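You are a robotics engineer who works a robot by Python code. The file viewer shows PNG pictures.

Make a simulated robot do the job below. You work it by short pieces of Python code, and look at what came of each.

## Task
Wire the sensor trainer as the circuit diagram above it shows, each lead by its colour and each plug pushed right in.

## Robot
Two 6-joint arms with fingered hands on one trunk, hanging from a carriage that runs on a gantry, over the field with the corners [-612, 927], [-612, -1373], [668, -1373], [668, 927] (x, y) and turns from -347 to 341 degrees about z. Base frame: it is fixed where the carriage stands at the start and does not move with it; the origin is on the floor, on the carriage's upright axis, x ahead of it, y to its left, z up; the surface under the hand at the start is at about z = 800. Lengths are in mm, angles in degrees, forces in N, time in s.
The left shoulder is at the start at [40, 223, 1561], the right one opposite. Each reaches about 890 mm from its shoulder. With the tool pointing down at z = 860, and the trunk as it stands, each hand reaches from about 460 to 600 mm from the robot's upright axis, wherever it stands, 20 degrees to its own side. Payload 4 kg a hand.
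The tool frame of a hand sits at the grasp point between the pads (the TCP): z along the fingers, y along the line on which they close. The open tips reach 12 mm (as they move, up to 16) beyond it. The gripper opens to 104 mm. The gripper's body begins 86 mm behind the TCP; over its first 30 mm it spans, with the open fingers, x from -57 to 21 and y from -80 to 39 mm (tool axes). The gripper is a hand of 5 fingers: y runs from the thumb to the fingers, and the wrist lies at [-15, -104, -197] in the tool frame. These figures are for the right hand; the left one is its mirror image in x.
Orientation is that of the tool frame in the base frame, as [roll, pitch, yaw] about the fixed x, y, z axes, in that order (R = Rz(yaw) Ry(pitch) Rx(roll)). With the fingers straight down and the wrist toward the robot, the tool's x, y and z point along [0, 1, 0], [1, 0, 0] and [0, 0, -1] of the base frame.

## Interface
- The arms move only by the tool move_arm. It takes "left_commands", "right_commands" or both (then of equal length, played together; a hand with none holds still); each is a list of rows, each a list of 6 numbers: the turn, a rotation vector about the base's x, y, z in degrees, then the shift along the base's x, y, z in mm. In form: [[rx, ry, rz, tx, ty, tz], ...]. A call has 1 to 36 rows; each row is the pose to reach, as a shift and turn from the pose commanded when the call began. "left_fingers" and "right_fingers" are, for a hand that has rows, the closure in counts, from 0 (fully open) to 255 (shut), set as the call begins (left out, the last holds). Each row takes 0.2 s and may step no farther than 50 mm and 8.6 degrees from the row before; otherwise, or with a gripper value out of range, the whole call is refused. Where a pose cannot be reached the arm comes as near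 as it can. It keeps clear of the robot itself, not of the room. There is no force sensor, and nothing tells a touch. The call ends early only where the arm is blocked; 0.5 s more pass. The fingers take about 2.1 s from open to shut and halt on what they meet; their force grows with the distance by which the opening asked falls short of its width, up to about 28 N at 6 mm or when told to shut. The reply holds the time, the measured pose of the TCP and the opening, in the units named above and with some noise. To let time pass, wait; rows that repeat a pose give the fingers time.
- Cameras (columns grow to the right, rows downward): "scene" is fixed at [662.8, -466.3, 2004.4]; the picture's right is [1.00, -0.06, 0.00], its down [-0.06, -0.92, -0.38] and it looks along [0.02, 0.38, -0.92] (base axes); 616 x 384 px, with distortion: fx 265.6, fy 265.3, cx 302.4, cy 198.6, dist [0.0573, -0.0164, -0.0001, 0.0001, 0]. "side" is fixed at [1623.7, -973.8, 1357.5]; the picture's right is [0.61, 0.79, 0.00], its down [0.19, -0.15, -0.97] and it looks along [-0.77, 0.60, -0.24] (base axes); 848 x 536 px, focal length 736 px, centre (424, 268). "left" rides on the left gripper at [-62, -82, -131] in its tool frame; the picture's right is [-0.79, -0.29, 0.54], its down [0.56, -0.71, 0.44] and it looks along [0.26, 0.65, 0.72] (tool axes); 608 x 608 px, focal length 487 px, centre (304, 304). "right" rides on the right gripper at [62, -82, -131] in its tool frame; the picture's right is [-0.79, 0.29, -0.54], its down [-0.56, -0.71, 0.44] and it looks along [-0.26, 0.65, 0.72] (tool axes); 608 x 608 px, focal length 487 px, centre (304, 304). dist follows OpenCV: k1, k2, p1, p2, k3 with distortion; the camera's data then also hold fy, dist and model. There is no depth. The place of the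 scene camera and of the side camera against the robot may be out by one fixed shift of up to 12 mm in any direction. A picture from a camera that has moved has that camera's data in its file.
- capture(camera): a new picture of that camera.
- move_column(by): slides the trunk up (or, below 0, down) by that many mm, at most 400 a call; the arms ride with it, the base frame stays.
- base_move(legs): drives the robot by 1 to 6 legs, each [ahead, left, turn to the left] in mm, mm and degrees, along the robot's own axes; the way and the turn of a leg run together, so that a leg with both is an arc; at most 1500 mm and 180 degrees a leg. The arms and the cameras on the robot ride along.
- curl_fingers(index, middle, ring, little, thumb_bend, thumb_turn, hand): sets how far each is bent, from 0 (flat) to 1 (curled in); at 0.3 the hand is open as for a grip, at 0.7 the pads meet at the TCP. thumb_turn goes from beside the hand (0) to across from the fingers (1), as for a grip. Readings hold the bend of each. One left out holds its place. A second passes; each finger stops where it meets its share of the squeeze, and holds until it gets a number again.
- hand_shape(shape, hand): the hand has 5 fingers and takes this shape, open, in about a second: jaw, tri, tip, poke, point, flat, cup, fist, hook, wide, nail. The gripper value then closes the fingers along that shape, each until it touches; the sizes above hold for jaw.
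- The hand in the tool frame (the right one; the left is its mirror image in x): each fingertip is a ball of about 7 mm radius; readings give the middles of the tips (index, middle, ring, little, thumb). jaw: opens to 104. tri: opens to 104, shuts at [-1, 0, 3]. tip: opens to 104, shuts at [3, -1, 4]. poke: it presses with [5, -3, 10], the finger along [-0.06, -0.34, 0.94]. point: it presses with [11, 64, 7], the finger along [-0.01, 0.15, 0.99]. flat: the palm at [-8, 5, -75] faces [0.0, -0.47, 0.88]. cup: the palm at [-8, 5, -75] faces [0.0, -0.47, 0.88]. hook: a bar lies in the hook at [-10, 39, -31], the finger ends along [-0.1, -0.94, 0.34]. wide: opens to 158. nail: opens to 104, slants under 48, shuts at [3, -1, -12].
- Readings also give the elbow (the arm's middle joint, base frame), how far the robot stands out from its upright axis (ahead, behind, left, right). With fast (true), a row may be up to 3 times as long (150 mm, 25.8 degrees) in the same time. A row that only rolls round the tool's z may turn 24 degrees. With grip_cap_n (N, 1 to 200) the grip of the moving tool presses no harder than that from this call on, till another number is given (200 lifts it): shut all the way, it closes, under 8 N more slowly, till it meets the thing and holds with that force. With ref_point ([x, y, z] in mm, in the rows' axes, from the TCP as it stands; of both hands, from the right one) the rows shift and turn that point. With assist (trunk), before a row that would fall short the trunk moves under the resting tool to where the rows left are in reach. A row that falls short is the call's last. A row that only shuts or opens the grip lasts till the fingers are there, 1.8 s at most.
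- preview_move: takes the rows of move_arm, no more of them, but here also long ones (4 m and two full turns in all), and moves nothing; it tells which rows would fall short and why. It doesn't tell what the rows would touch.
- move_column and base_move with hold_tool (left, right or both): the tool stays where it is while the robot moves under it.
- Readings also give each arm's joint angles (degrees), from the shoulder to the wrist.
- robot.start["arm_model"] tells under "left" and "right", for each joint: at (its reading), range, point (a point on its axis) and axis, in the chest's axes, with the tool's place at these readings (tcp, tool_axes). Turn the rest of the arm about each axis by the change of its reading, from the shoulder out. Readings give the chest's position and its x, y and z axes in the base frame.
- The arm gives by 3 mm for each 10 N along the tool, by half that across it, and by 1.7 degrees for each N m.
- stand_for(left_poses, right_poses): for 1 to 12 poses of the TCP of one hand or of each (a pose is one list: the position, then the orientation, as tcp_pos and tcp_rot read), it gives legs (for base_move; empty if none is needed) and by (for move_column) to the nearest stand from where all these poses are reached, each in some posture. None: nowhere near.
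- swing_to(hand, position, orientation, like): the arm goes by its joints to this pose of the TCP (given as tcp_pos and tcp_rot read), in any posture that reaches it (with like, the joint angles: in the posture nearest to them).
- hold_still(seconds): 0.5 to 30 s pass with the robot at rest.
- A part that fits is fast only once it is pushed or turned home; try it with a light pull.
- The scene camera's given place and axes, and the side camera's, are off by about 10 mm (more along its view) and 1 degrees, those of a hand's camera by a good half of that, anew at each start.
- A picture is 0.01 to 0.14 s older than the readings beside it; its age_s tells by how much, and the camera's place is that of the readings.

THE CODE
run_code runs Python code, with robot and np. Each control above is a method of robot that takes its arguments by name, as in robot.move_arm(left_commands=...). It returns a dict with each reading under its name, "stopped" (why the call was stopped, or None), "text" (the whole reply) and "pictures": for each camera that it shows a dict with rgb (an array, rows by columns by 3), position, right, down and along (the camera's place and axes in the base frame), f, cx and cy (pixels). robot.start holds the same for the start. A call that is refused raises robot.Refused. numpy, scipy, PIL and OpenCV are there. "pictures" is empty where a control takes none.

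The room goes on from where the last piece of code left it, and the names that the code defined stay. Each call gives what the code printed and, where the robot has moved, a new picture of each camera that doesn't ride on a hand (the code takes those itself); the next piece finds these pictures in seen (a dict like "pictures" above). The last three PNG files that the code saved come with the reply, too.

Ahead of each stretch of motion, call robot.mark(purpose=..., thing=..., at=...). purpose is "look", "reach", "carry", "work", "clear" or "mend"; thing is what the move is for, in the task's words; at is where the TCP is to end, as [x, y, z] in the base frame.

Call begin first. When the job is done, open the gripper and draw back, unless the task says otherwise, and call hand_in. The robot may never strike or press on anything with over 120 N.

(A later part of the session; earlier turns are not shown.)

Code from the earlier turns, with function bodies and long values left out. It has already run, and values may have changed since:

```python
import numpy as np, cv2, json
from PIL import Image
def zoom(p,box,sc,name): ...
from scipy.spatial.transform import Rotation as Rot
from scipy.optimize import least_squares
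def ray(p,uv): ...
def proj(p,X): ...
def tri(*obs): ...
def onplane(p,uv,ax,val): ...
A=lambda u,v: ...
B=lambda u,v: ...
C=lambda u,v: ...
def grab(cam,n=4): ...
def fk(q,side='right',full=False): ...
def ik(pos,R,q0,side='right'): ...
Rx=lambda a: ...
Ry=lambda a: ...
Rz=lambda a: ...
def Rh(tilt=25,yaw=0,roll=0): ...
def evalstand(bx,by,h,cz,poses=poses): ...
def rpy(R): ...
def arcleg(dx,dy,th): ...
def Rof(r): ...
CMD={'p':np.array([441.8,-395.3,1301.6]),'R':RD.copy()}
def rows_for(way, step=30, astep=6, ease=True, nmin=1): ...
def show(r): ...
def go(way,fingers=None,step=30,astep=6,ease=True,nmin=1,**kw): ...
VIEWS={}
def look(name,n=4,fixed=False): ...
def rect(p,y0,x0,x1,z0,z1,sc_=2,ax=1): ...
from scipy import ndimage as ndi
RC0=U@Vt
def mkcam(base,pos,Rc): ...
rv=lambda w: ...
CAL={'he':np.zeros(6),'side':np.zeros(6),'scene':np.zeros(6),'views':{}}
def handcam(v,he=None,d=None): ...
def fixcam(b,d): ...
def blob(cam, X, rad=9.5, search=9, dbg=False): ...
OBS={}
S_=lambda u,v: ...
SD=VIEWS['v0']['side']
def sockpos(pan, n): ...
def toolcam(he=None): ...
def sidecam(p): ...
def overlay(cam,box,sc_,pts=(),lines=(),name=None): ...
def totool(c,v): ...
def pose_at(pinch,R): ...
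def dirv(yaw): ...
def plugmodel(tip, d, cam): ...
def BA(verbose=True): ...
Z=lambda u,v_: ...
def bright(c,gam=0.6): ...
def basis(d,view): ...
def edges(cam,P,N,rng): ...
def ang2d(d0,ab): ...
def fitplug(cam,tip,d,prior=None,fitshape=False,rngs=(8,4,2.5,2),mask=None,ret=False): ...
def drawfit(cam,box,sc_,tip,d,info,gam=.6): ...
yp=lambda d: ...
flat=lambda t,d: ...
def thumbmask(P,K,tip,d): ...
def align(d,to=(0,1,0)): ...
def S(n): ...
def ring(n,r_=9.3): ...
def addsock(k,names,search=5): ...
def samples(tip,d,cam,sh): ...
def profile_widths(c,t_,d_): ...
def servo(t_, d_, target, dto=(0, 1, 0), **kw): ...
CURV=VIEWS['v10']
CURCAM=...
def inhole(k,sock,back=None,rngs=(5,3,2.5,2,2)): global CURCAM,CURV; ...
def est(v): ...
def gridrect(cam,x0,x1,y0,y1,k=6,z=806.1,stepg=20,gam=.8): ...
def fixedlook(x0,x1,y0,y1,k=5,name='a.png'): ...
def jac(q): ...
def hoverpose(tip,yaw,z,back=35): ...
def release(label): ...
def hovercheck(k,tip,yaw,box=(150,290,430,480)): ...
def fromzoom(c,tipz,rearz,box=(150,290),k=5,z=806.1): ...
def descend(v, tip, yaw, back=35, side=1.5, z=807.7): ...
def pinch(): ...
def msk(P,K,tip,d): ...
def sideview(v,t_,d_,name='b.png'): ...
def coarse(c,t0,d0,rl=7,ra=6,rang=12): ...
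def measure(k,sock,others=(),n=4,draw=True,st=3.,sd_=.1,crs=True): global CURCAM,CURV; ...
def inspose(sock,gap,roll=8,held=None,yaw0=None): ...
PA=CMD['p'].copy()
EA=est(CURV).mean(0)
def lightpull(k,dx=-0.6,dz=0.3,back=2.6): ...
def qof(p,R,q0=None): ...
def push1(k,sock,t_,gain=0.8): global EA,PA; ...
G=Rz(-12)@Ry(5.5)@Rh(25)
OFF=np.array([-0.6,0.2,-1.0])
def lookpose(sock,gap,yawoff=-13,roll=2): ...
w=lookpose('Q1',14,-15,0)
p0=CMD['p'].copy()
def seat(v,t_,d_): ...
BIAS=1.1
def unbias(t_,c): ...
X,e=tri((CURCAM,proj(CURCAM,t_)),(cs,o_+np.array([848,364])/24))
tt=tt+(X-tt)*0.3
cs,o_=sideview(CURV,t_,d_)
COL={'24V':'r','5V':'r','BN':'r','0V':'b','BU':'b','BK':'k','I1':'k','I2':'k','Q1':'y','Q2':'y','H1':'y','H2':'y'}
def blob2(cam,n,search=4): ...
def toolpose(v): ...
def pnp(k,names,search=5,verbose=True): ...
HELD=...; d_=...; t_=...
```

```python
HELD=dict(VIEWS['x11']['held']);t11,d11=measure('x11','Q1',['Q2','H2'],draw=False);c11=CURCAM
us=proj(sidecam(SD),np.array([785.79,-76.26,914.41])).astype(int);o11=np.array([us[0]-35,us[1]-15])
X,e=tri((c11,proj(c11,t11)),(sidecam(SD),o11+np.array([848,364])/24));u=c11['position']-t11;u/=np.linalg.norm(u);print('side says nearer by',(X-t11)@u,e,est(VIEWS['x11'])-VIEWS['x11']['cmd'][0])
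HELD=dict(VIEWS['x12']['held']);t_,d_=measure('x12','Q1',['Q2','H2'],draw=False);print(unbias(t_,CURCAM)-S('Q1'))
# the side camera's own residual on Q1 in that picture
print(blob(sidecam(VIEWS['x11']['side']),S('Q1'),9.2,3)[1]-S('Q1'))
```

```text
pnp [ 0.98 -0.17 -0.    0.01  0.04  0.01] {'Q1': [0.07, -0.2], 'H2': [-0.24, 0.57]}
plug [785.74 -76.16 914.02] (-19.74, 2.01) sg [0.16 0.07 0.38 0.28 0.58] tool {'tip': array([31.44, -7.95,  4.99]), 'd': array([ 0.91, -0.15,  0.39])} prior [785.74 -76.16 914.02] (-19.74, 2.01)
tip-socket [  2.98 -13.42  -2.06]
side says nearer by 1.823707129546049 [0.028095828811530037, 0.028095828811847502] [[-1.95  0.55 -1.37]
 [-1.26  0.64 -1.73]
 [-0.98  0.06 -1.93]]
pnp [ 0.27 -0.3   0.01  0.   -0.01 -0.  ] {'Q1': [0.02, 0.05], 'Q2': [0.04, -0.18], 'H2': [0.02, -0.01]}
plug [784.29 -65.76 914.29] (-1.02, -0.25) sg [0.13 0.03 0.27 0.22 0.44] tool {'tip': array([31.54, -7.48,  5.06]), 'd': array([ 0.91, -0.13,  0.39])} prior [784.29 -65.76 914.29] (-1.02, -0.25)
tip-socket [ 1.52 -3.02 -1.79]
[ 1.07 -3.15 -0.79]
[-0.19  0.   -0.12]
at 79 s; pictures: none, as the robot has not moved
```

```python
HELD=dict(CURV['held']);BIAS=1.4
def probe(k,sock,e,depth=3.2):
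    global PA,EA
    corr=np.array([-e[0],-e[1]-1.9,-e[2]])
    PA=CMD['p']+corr;EA=est(CURV).mean(0)+corr;prev=CURV
    go([(PA,CMD['R']),(PA+[-.2,1.9+depth,0.1],CMD['R'])],step=2.2,ease=False)
    v=look(k,3);print('hand moved',est(v).mean(0)-EA,'cmd',CMD['p']-PA)
    Image.fromarray(np.vstack([overlay(bright(prev,.8),(160,335,370,435),7),overlay(bright(v,.8),(160,335,370,435),7)])).save('a.png');return v
v=probe('x13','Q1',np.array([0.9,-3.1,-.45]))
```

```text
t 80.0 stop None pos [785.7, -91.6, 907.4] rot [-175.2, -22.2, 79.3] w 4.8 tips [6.4, 6.4, -10.7] [0.1, -14.0, -12.7] q [-1.7, 44.3, 0.0, 89.0, 7.3, -75.9, 113.2] chest [151.1, -546.8, 1335.1]
   meas-cmd [ 0.47 -0.45 -1.26] [-0.12 -0.2  -0.03]
hand moved [0.44 4.24 0.45] cmd [-0.2  5.1  0.1]
at 80 s; pictures: scene, side, a.png
```

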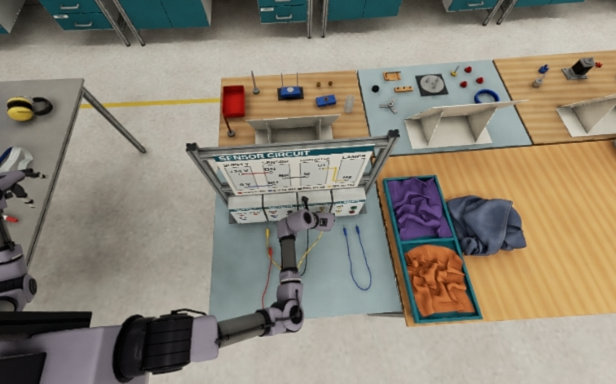

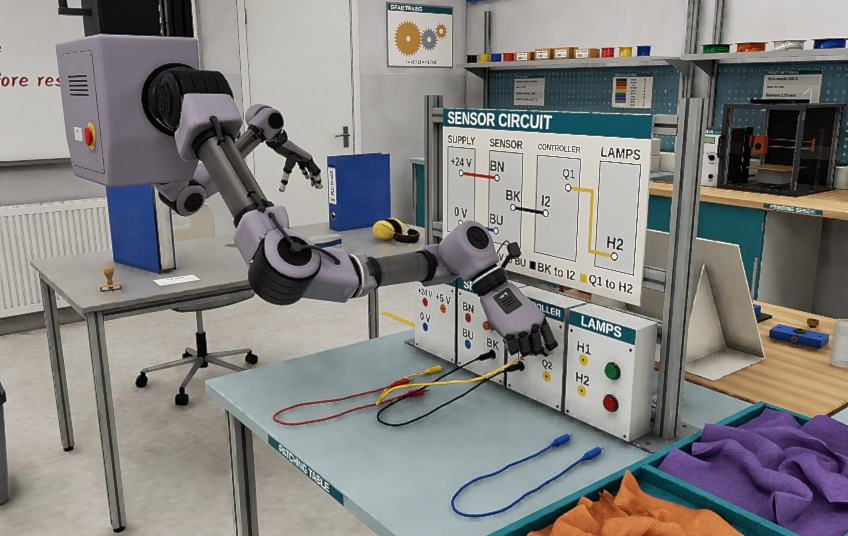

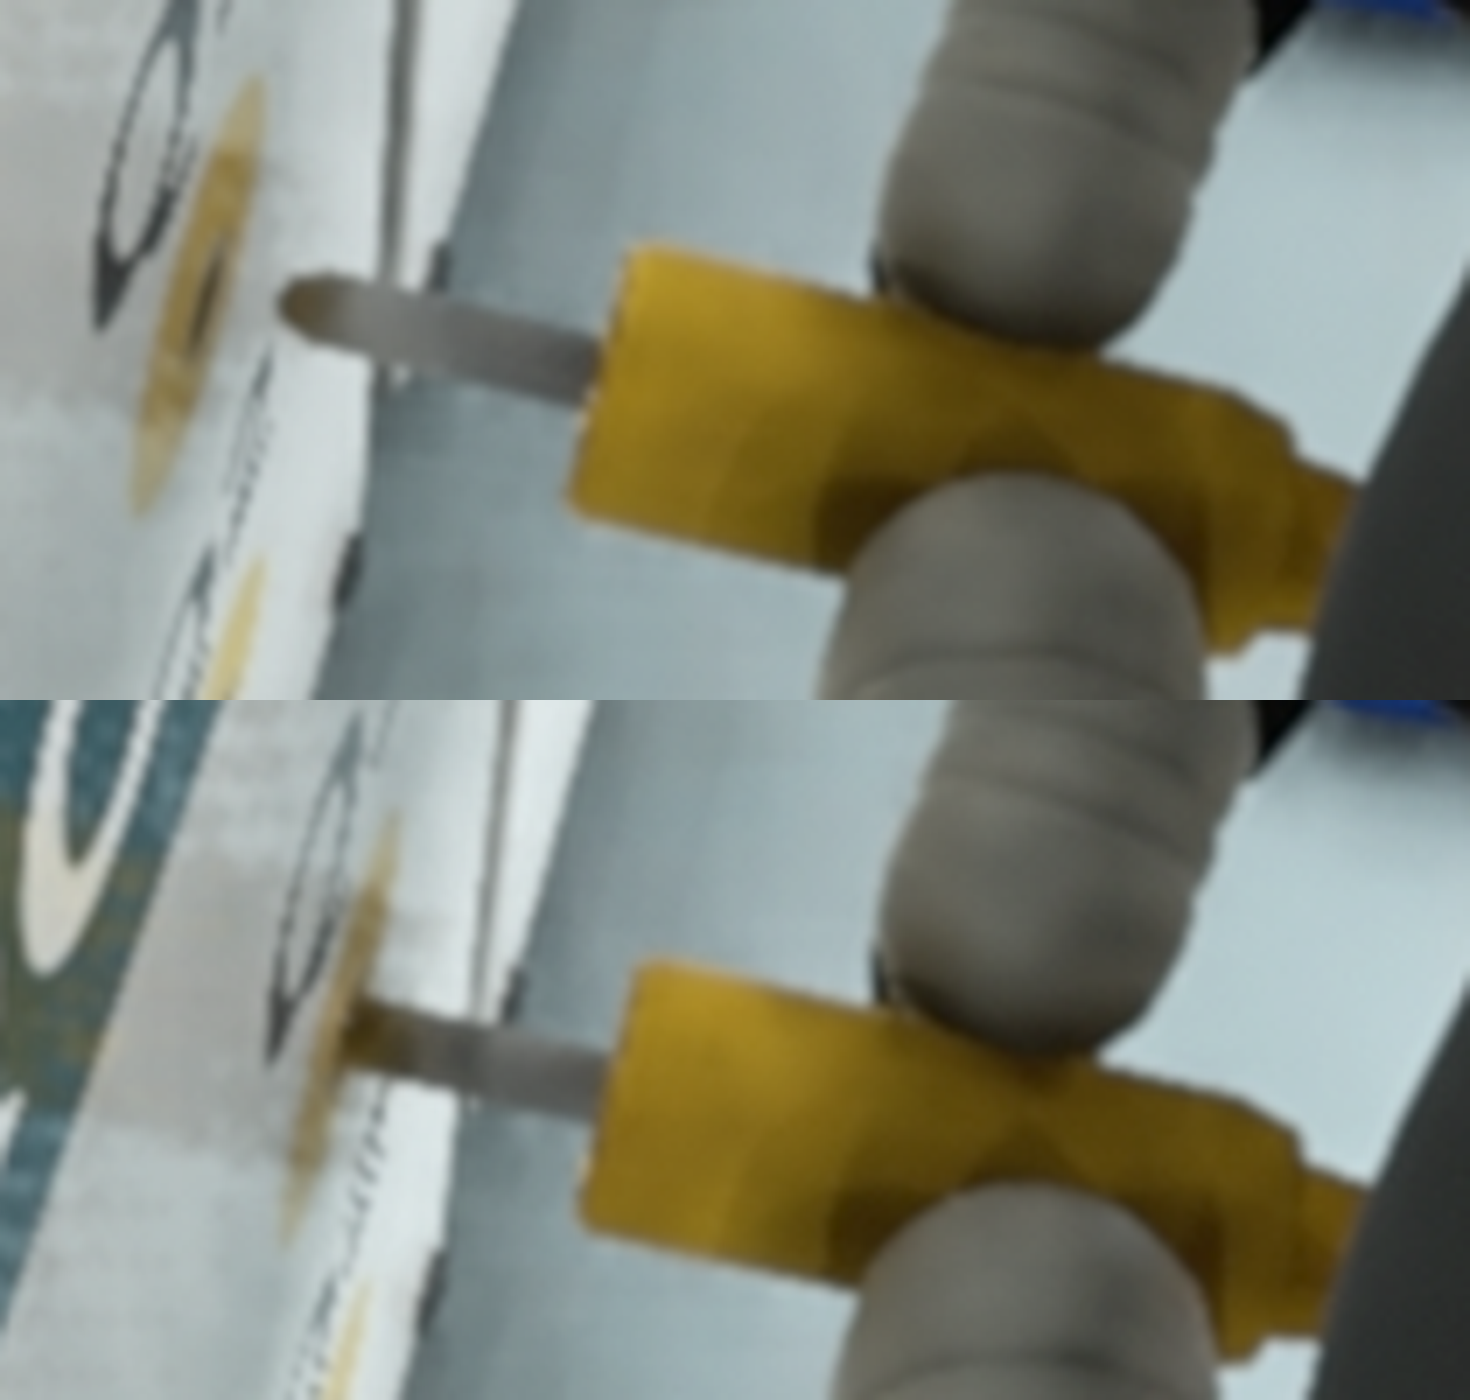

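```python
go([(PA+[-1.6,13,1.2],CMD['R'])],step=2.8,ease=False,fingers=255,grip_cap_n=22)
v=look('x14',3);print('hand moved',est(v).mean(0)-EA,'cmd',CMD['p']-PA);zoom(bright(v,.8),(160,335,370,435),7,'a.png')
```

```text
t 81.1 stop None pos [784.8, -85.7, 907.7] rot [-175.3, -22.1, 79.3] w 3.0 tips [6.4, 6.4, -10.7] [-0.9, -12.5, -13.7] q [0.2, 43.1, 0.0, 87.7, 6.3, -76.2, 112.0] chest [151.5, -546.8, 1334.4]
   meas-cmd [ 0.97 -2.45 -2.06] [-0.24 -0.27 -0.07]
hand moved [ 0.11 10.37  0.13] cmd [-1.6 13.   1.2]
at 81 s; pictures: scene, side, a.png
```

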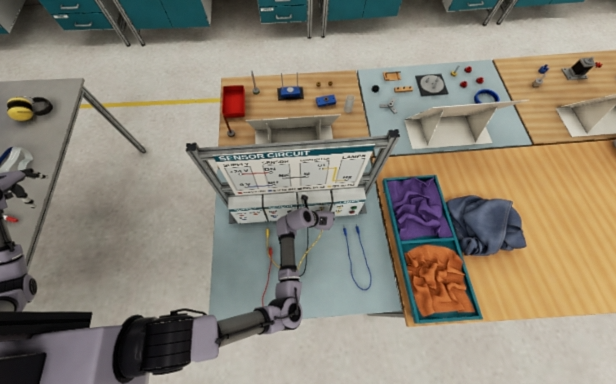

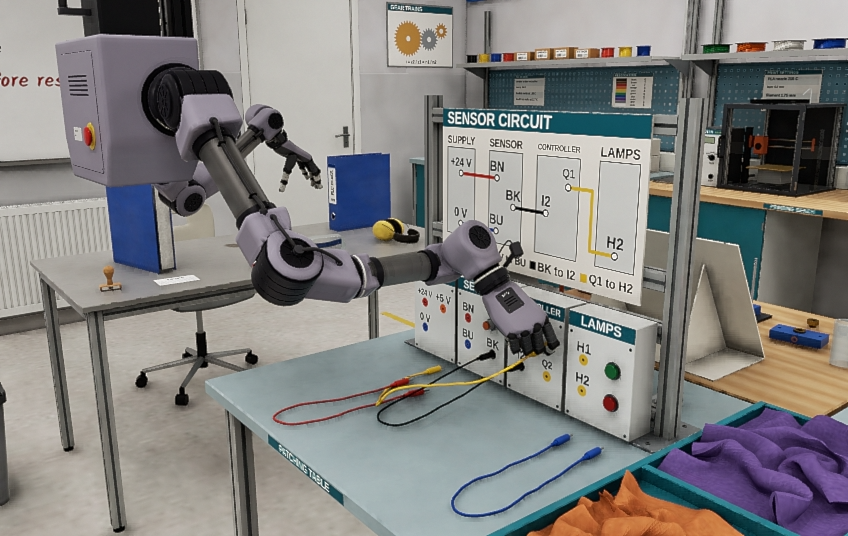

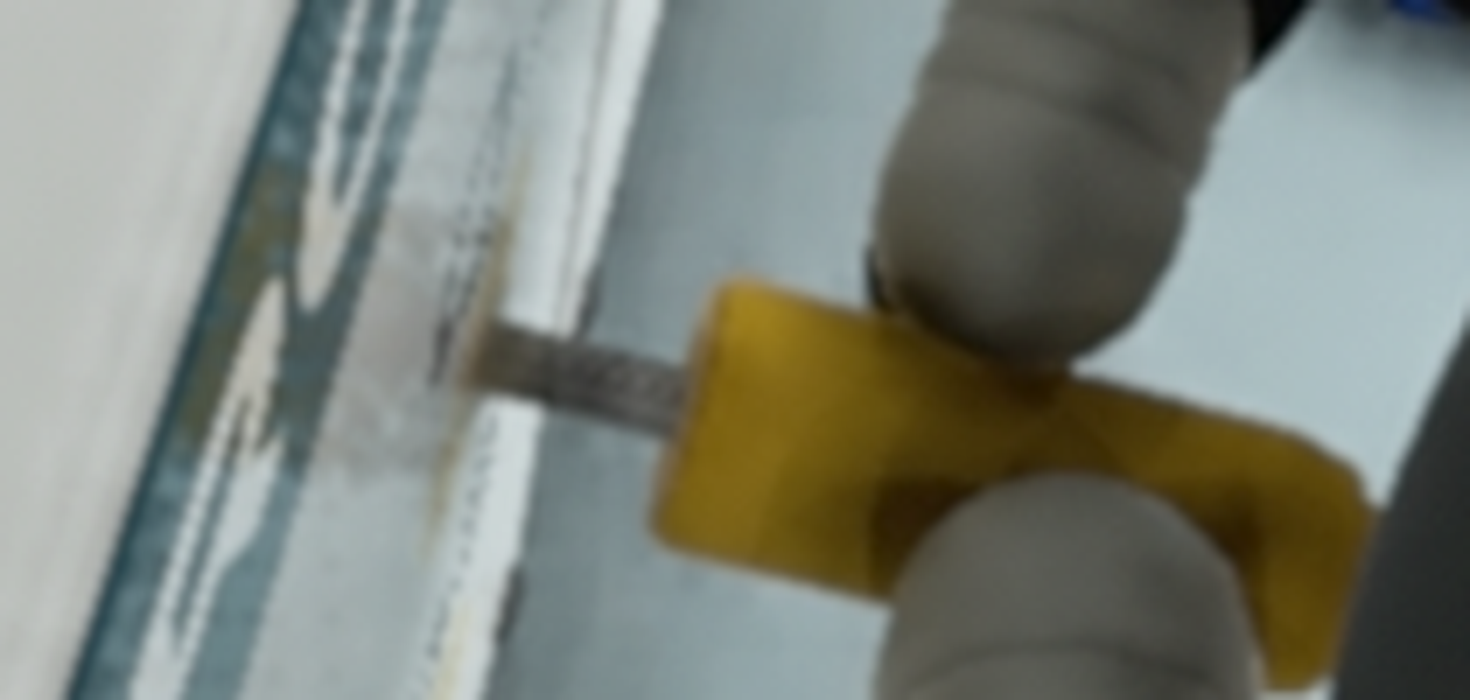

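```python
def inhole(k,sock,name='b.png',depth0=None):
    global CURCAM,CURV
    v=VIEWS[k];v['name']=k;CURV=v
    if 'tp' not in v: v['tp']=toolpose(v)
    c=handcam(v,d=CAL['views'].get(k));CURCAM=c;p,R=v['tp'];d0=np.array([0,1.,0])
    t0=p+R@HELD['tip'];t0=np.array([S(sock)[0],t0[1]-2 if depth0 is None else S(sock)[1]+depth0,S(sock)[2]])
    t1,d1=coarse(c,t0,d0,3,6,6)
    def pr(t,d):
        f=t-d*(t[1]-S(sock)[1])/d[1];f=unbias(f,c)-S(sock)
        return np.r_[f[[0,2]]/.6,(d-d0)/.1]
    t_,d_,info=fitplug(c,t1,d1,pr,mask=lambda P,K,t,d:msk(P,K,t,d)*(K!=3),rngs=(3,2.5,2,2))
    t_u=unbias(t_,c);print(k,'tip-socket',t_u-S(sock),yp(d_),'sg',info['sg']);seat(v,t_u,d_)
    Image.fromarray(drawfit(c,(190,340,400,450),7,t_,d_,info)).save(name);return t_u,d_
t_,d_=inhole('x14','Q1',depth0=4.8)
zoom(VIEWS['x14'],(100,200,450,550),3,'a.png')
```

```text
x14 tip-socket [-0.41  4.66  0.59] (0.08, 5.57) sg [0.29 0.18 0.58 0.78 1.56]
pinch is 29.0 behind tip; axis relative to tip centres [-0.53  0.56 -5.77]
at 81 s; pictures: b.png, a.png
```

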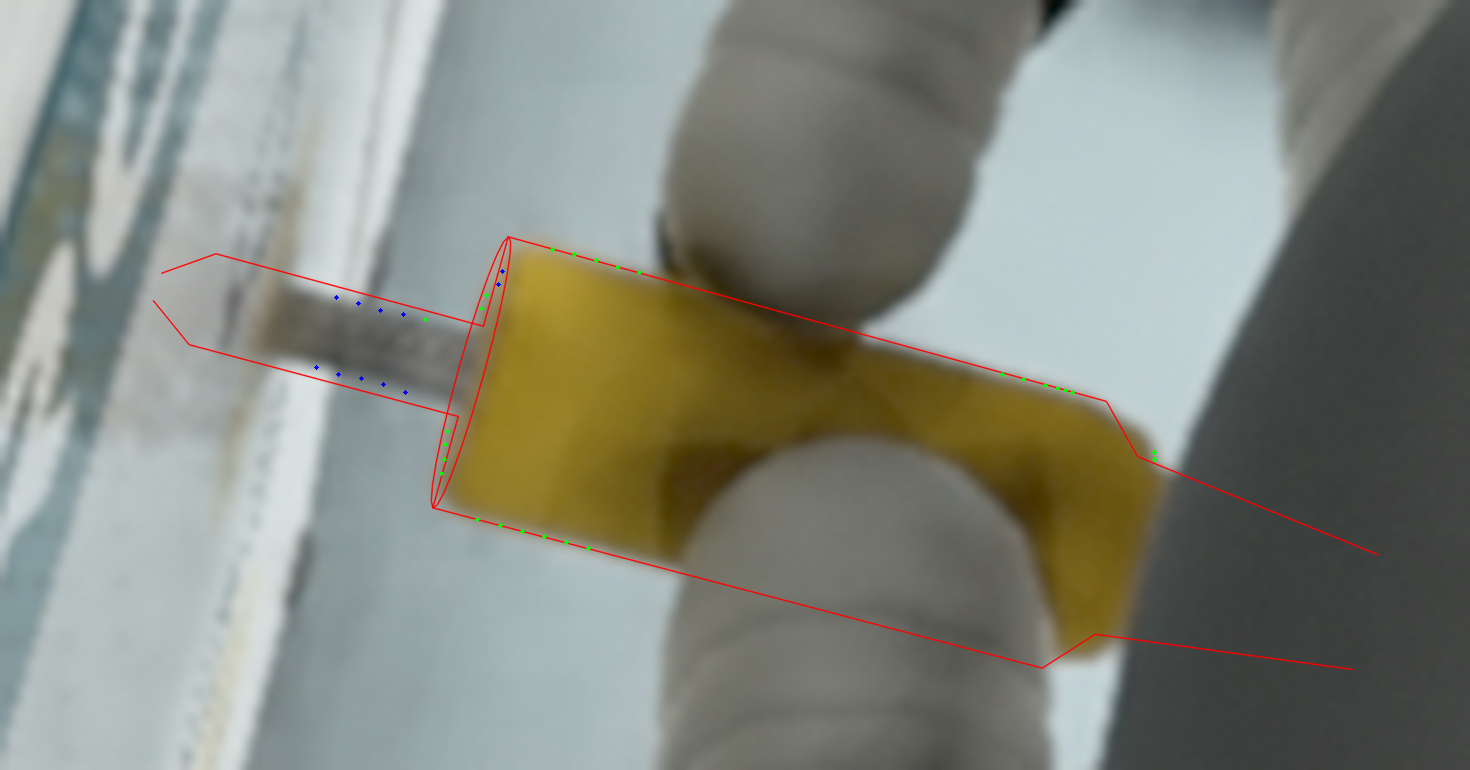

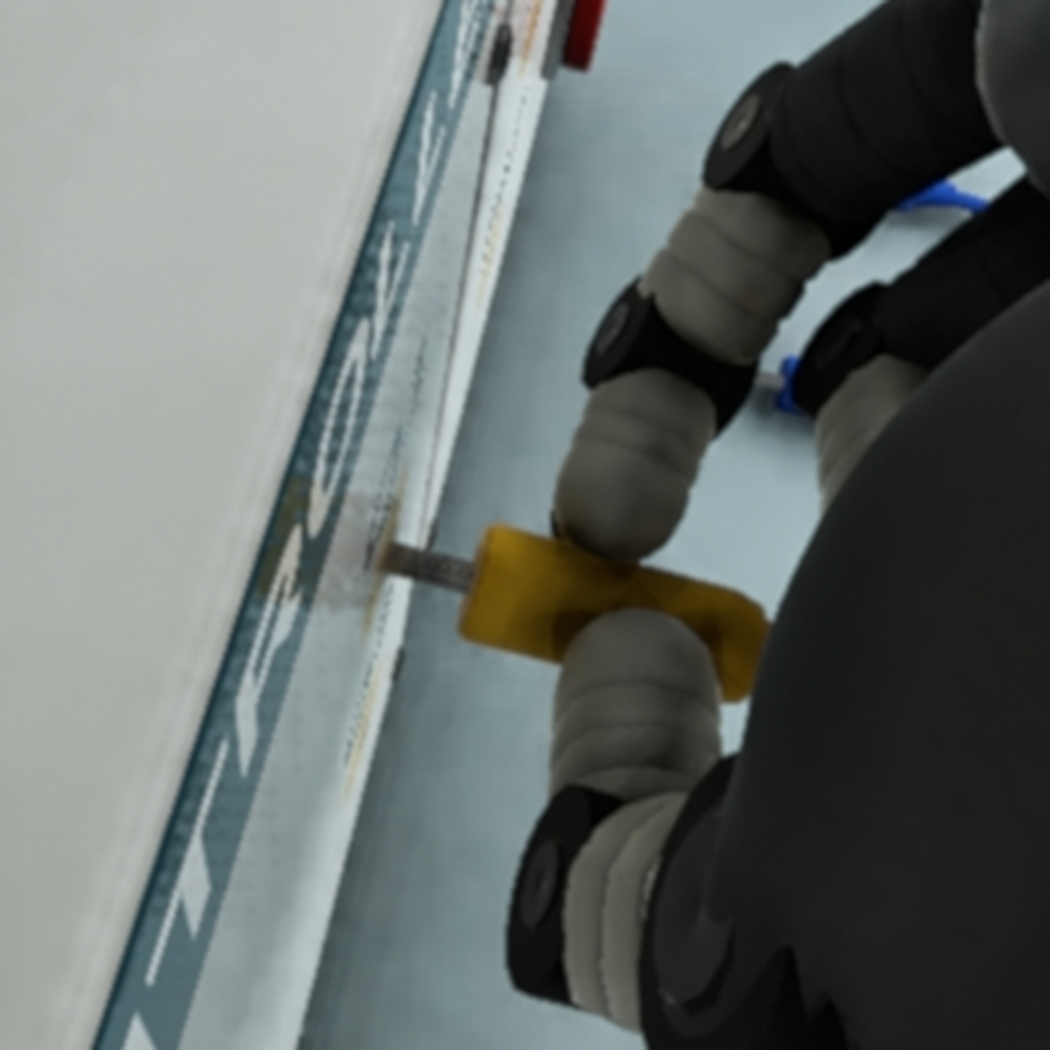

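```python
NAT=np.array([.865,-.275,.42]);NAT/=np.linalg.norm(NAT)
PINC=np.array([3.3,-3.5,-12.8])   # middle of the two tips when shut on a plug
Rn=Ry(1)@Rz(-3)@G;Rn=align(Rn@NAT)@Rn
act=est(CURV).mean(0);off0=np.array([-0.3,0.1,-1.6])
tgt=np.array([782.0,-93.0,912.8])-Rn@PINC-off0
robot.mark(purpose='mend',thing='yellow lead, grip the half-inserted plug deeper',at=[float(x) for x in tgt])
go([(act-off0+[0,.3,0],CMD['R'])],fingers=210,nmin=2,ease=False)
v=look('x15',2);a=overlay(bright(v,.8),(160,320,390,460),5)
go([(tgt,Rn)],step=5,nmin=2)
v=look('x16',3,True);b=overlay(bright(v,.8),(160,320,390,460),5)
Image.fromarray(np.vstack([a,b])).save('a.png');print(est(v).mean(0)-CMD['p'])
t_,d_=inhole('x16','Q1',depth0=4.8)
```

```text
t 82.0 stop None pos [784.8, -85.3, 908.0] rot [-175.2, -22.3, 79.4] w 6.4 tips [6.6, 8.9, -10.8] [-1.3, -15.5, -12.5] q [-0.2, 43.4, 0.0, 87.9, 6.6, -75.9, 112.2] chest [151.1, -547.0, 1336.2]
   meas-cmd [-0.78  0.23 -0.57] [-0.02 -0.22  0.07]
t 83.1 stop None pos [784.4, -91.2, 900.4] rot [-173.3, -24.0, 71.4] w 19.5 tips [6.3, 16.2, -12.1] [0.6, -16.9, -12.8] q [0.1, 41.9, 0.0, 87.3, 5.0, -78.1, 119.0] chest [151.1, -547.0, 1336.2]
   meas-cmd [-0.48  0.34 -0.66] [ 0.   -0.18  0.19]
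[-0.72  0.45 -0.66]
x16 tip-socket [-0.21  4.74  0.1 ] (-1.99, 2.05) sg [0.21 0.   0.4  0.41 0.74]
pinch is 35.2 behind tip; axis relative to tip centres [-3.26  0.05  1.85]
at 83 s; pictures: scene, side, a.png, b.png
```

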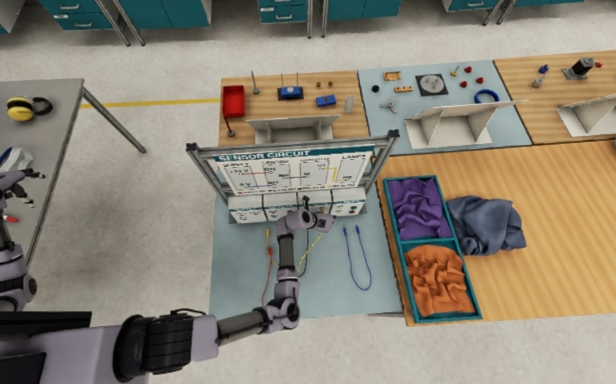

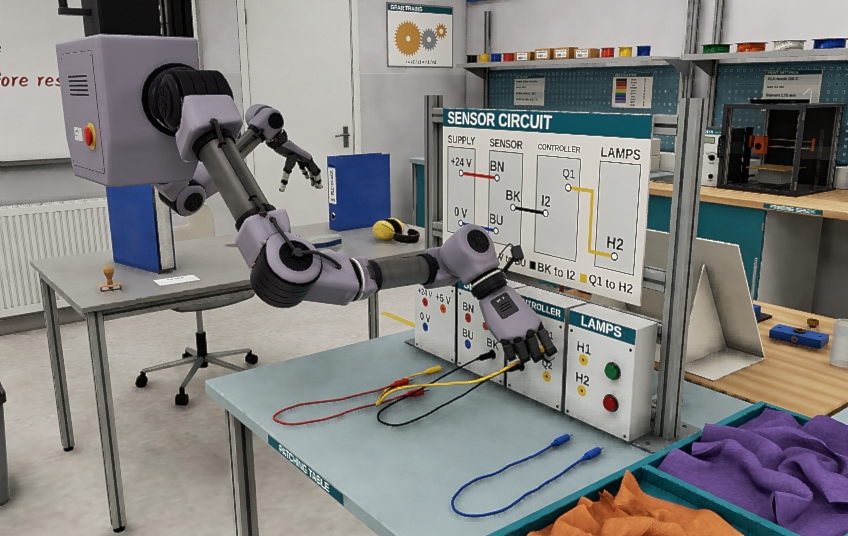

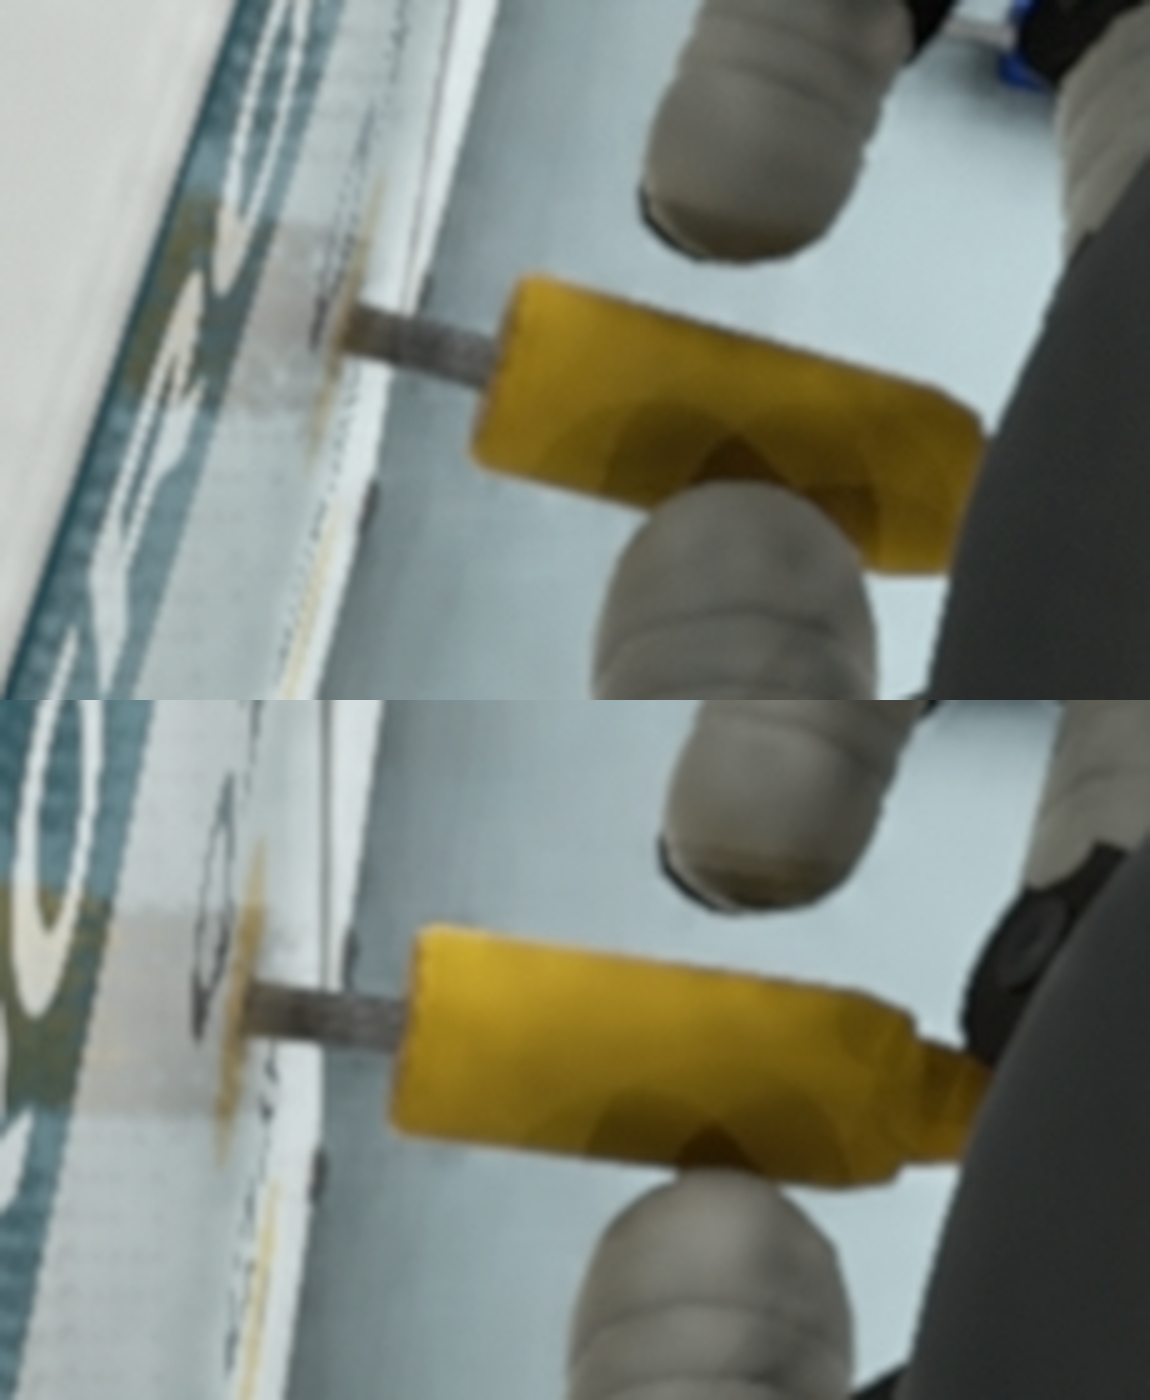

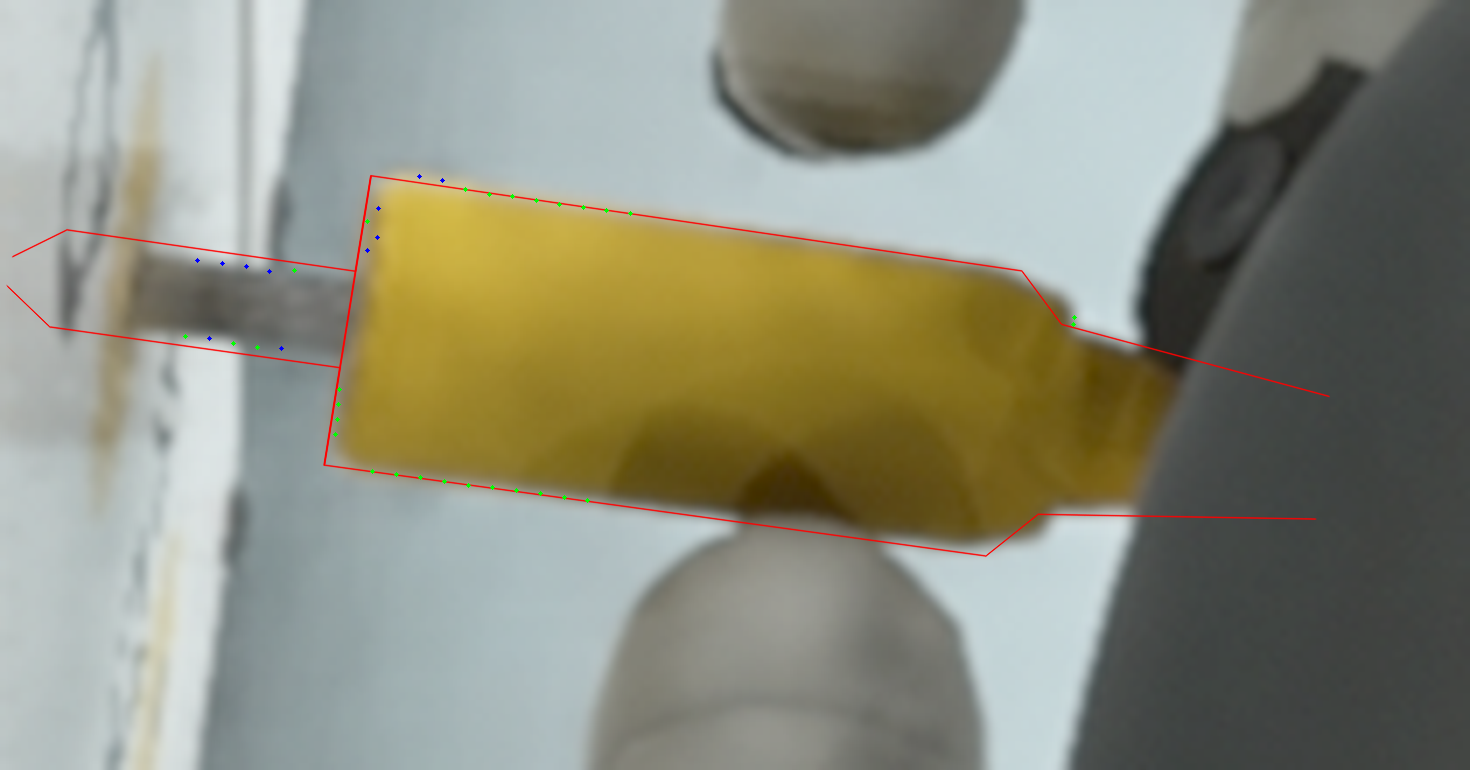

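```python
robot.mark(purpose='work',thing='yellow lead, push plug into Q1',at=[float(x) for x in CMD['p']+[0,11,2]])
go([(CMD['p']+[0,0,1.2],CMD['R'])],fingers=255,grip_cap_n=6,nmin=3,ease=False)
v=look('x17',2);t_,d_=inhole('x17','Q1','a.png',4.8)
PA=CMD['p']+[0.5,0,1.0];EA=est(v).mean(0)+[0.5,0,1.0]
go([(PA,CMD['R']),(PA+[-2.0,10,1.6],CMD['R'])],step=2.8,ease=False,fingers=255,grip_cap_n=25)
v=look('x18',3);print('hand moved',est(v).mean(0)-EA,'cmd',CMD['p']-PA);t_,d_=inhole('x18','Q1','b.png',9.5)
```

```text
t 84.8 stop None pos [783.5, -93.0, 900.5] rot [-173.3, -23.9, 71.4] w 7.7 tips [7.4, 8.5, -12.0] [0.2, -13.7, -13.6] q [0.1, 41.9, 0.0, 87.4, 5.1, -78.3, 118.9] chest [151.1, -547.1, 1336.2]
   meas-cmd [-1.38 -1.46 -1.76] [-0.09 -0.14  0.19]
x17 tip-socket [-0.79  3.51 -0.11] (-0.74, 1.06) sg [0.2  0.05 0.45 0.32 0.66]
pinch is 34.1 behind tip; axis relative to tip centres [-0.46 -0.02  1.18]
t 86.2 stop None pos [783.5, -85.8, 902.5] rot [-173.4, -23.8, 71.2] w 6.9 tips [7.0, 7.9, -12.7] [-0.7, -10.9, -13.8] q [2.2, 41.0, 0.0, 86.1, 4.3, -78.9, 117.8] chest [151.1, -547.9, 1335.5]
   meas-cmd [ 0.12 -4.26 -2.36] [-0.21 -0.2  -0.05]
hand moved [0.65 5.92 1.69] cmd [-2.  10.   1.6]
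x18 tip-socket [-0.15  7.28  0.33] (1.78, -2.7) sg [0.25 0.07 0.54 0.37 0.79]
pinch is 33.0 behind tip; axis relative to tip centres [-0.39  0.04  1.02]
at 86 s; pictures: scene, side, a.png, b.png
```

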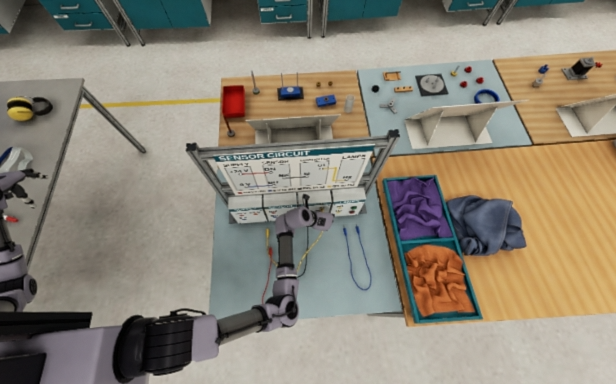

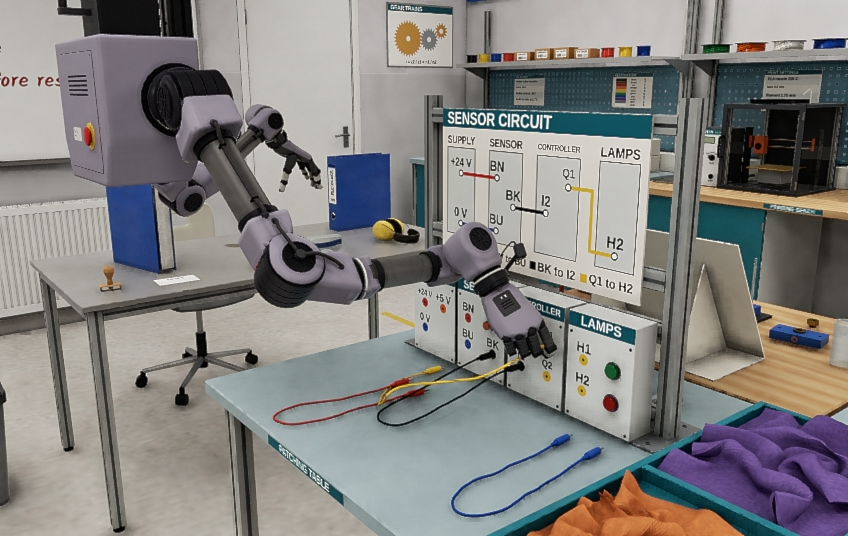

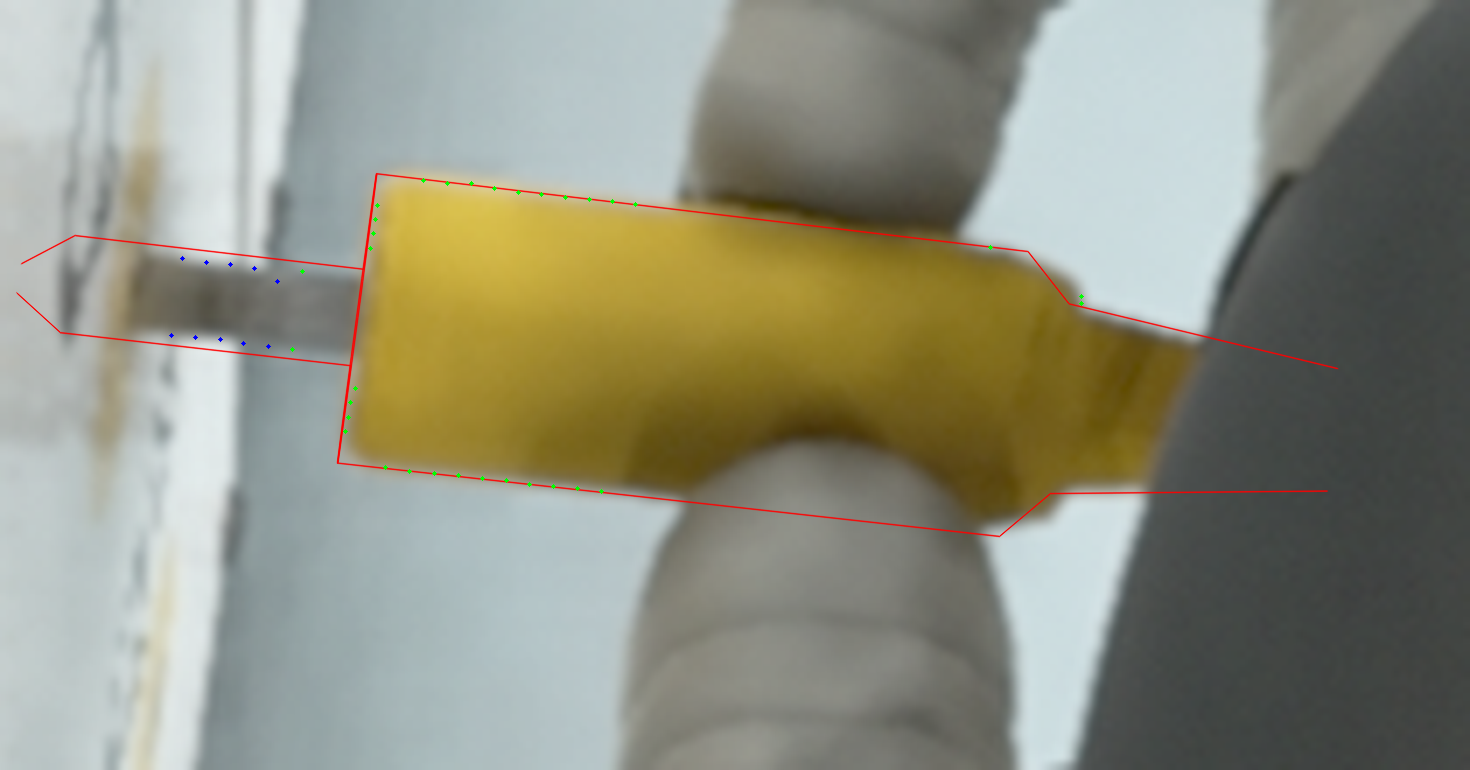

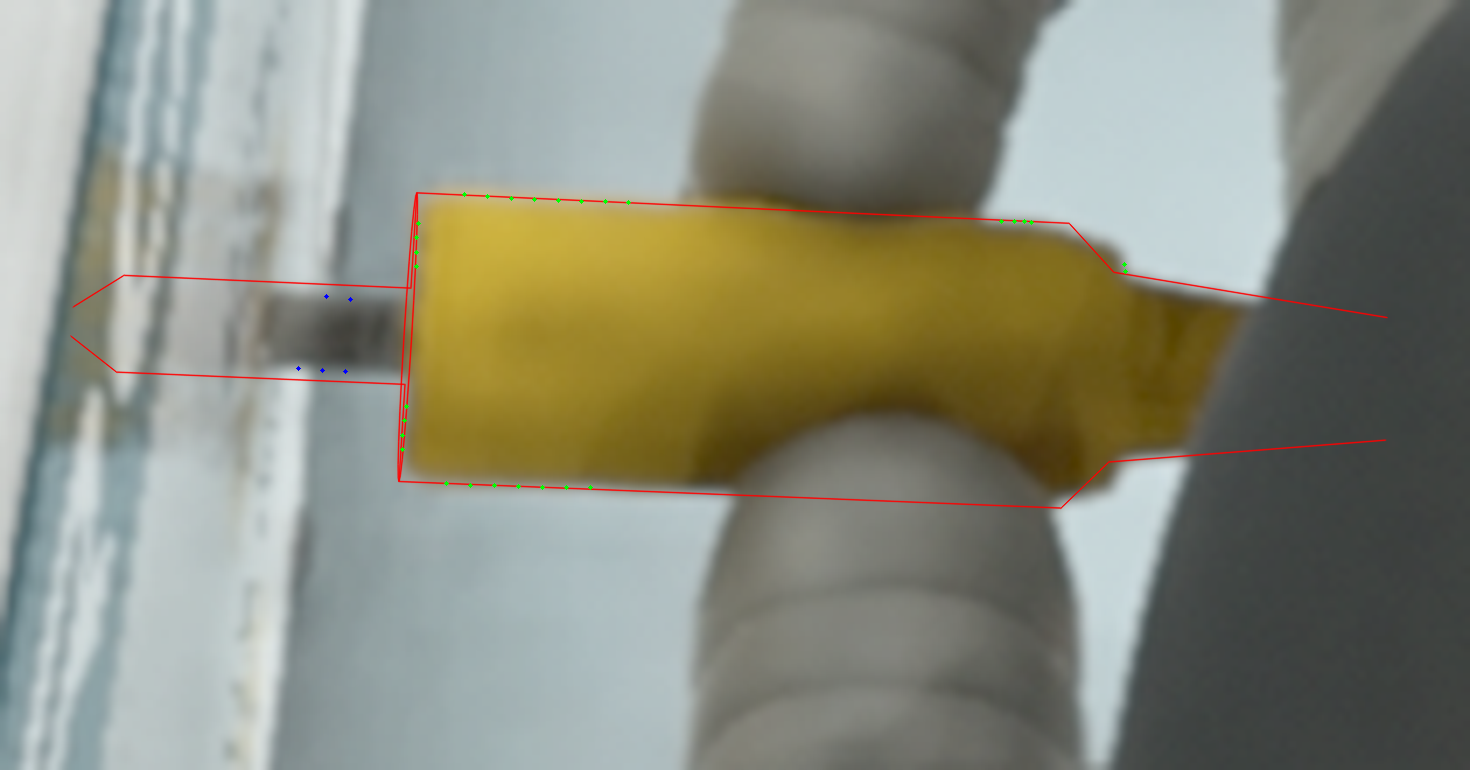

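```python
go([(PA+[-3.4,13,1.0],CMD['R']),(PA+[-5.0,21.5,2.2],CMD['R'])],step=3,ease=False)
v=look('x19',3);print('hand moved',est(v).mean(0)-EA,'cmd',CMD['p']-PA);zoom(bright(v,.8),(170,320,380,440),7,'a.png')
```

```text
t 87.5 stop None pos [782.8, -78.6, 902.3] rot [-173.4, -23.6, 71.1] w 6.5 tips [7.0, 7.9, -12.7] [-0.7, -10.9, -13.8] q [4.7, 39.4, 0.0, 84.1, 2.8, -79.1, 116.3] chest [150.6, -550.3, 1336.7]
   meas-cmd [ 2.42 -8.56 -3.16] [-0.4  -0.13 -0.15]
hand moved [-1.35 13.34  1.07] cmd [-5.  21.5  2.2]
at 88 s; pictures: scene, side, a.png
```

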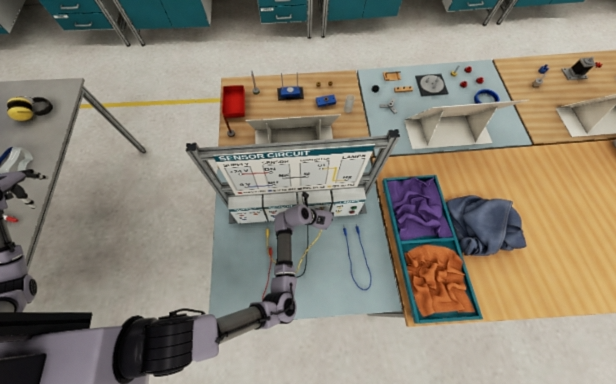

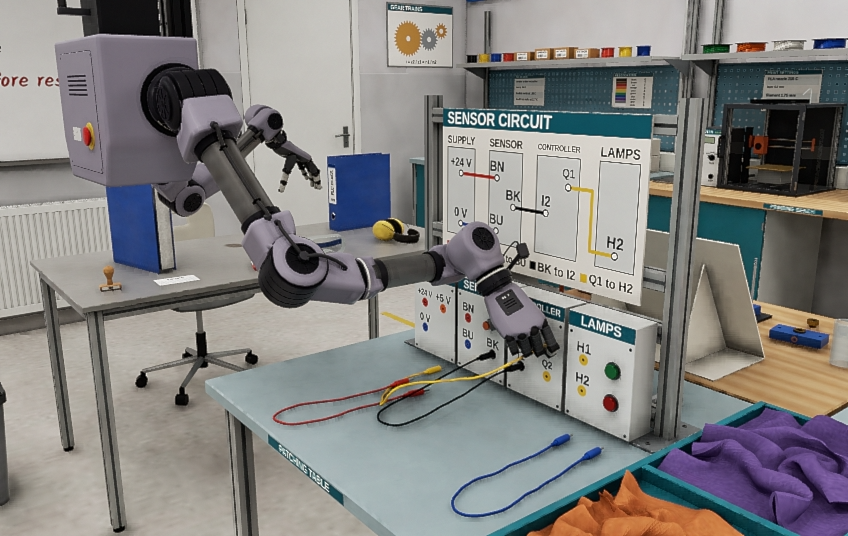

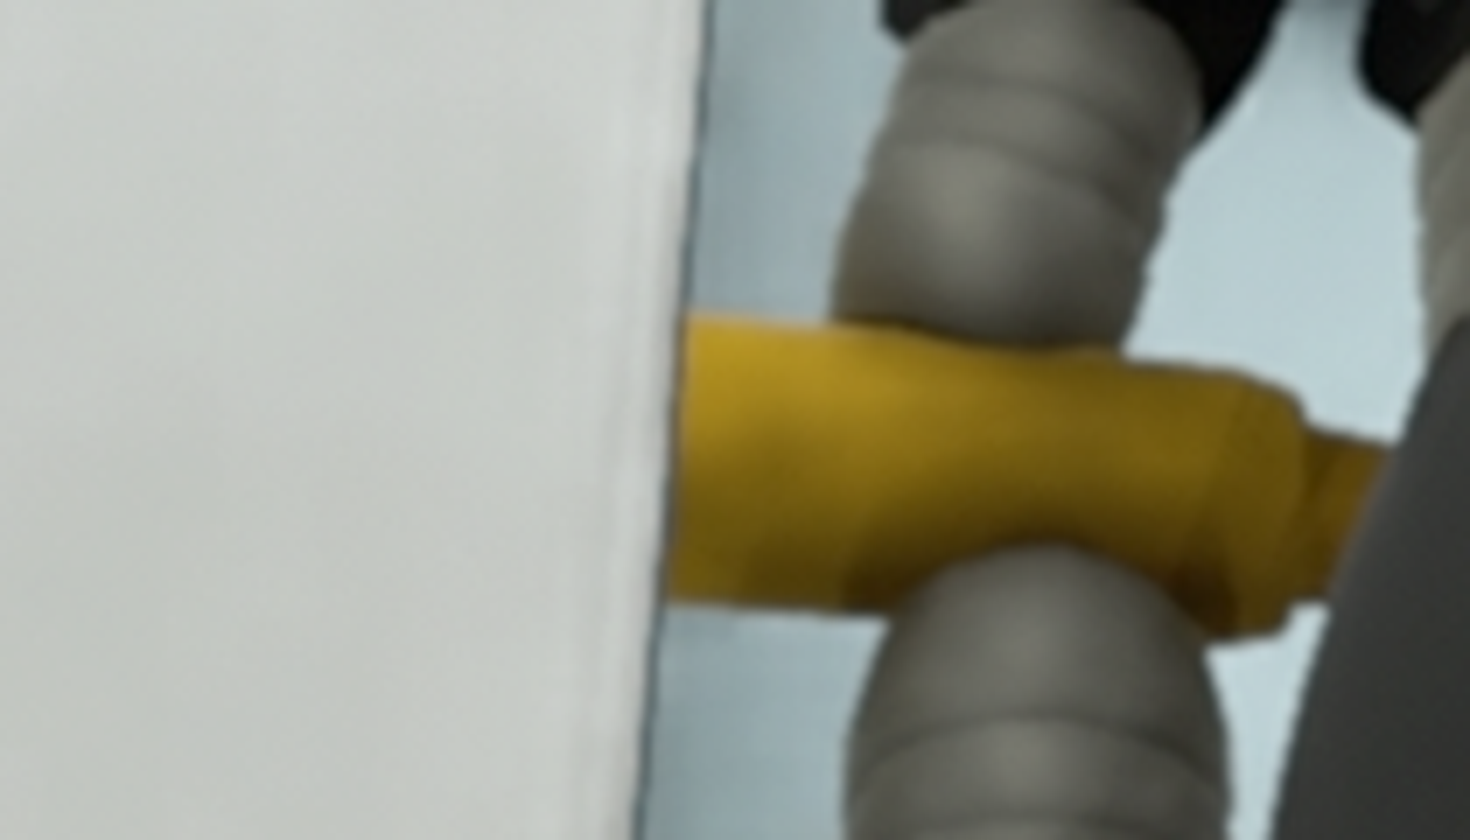

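```python
go([(PA+[-5.5,23.5,2.7],CMD['R'])],step=3,ease=False)
v=look('x20',2);print('hand moved',est(v).mean(0)-EA,'cmd',CMD['p']-PA)
v=lightpull('x21',-1.3,0.8,3.0)
```

```text
t 88.0 stop None pos [782.5, -78.3, 902.4] rot [-173.5, -23.6, 71.1] w 6.5 tips [7.0, 7.9, -12.7] [-0.7, -10.9, -13.8] q [4.9, 39.2, 0.0, 84.0, 2.7, -79.2, 116.2] chest [150.7, -550.5, 1336.7]
   meas-cmd [  2.62 -10.26  -3.56] [-0.43 -0.22 -0.19]
hand moved [-1.8  13.66  1.  ] cmd [-5.5 23.5  2.7]
t 89.4 stop None pos [784.0, -81.0, 903.3] rot [-173.2, -24.0, 71.4] w 5.9 tips [7.0, 7.9, -12.7] [0.4, -12.1, -13.2] q [2.7, 40.6, 0.0, 85.5, 4.0, -78.6, 117.5] chest [150.9, -545.2, 1336.6]
   meas-cmd [-0.08  0.28 -0.76] [ 0.03 -0.09  0.23]
hand moved [-0.49 11.57  1.38] cmd [-1.3  10.26  0.8 ]
at 89 s; pictures: scene, side, a.png
```

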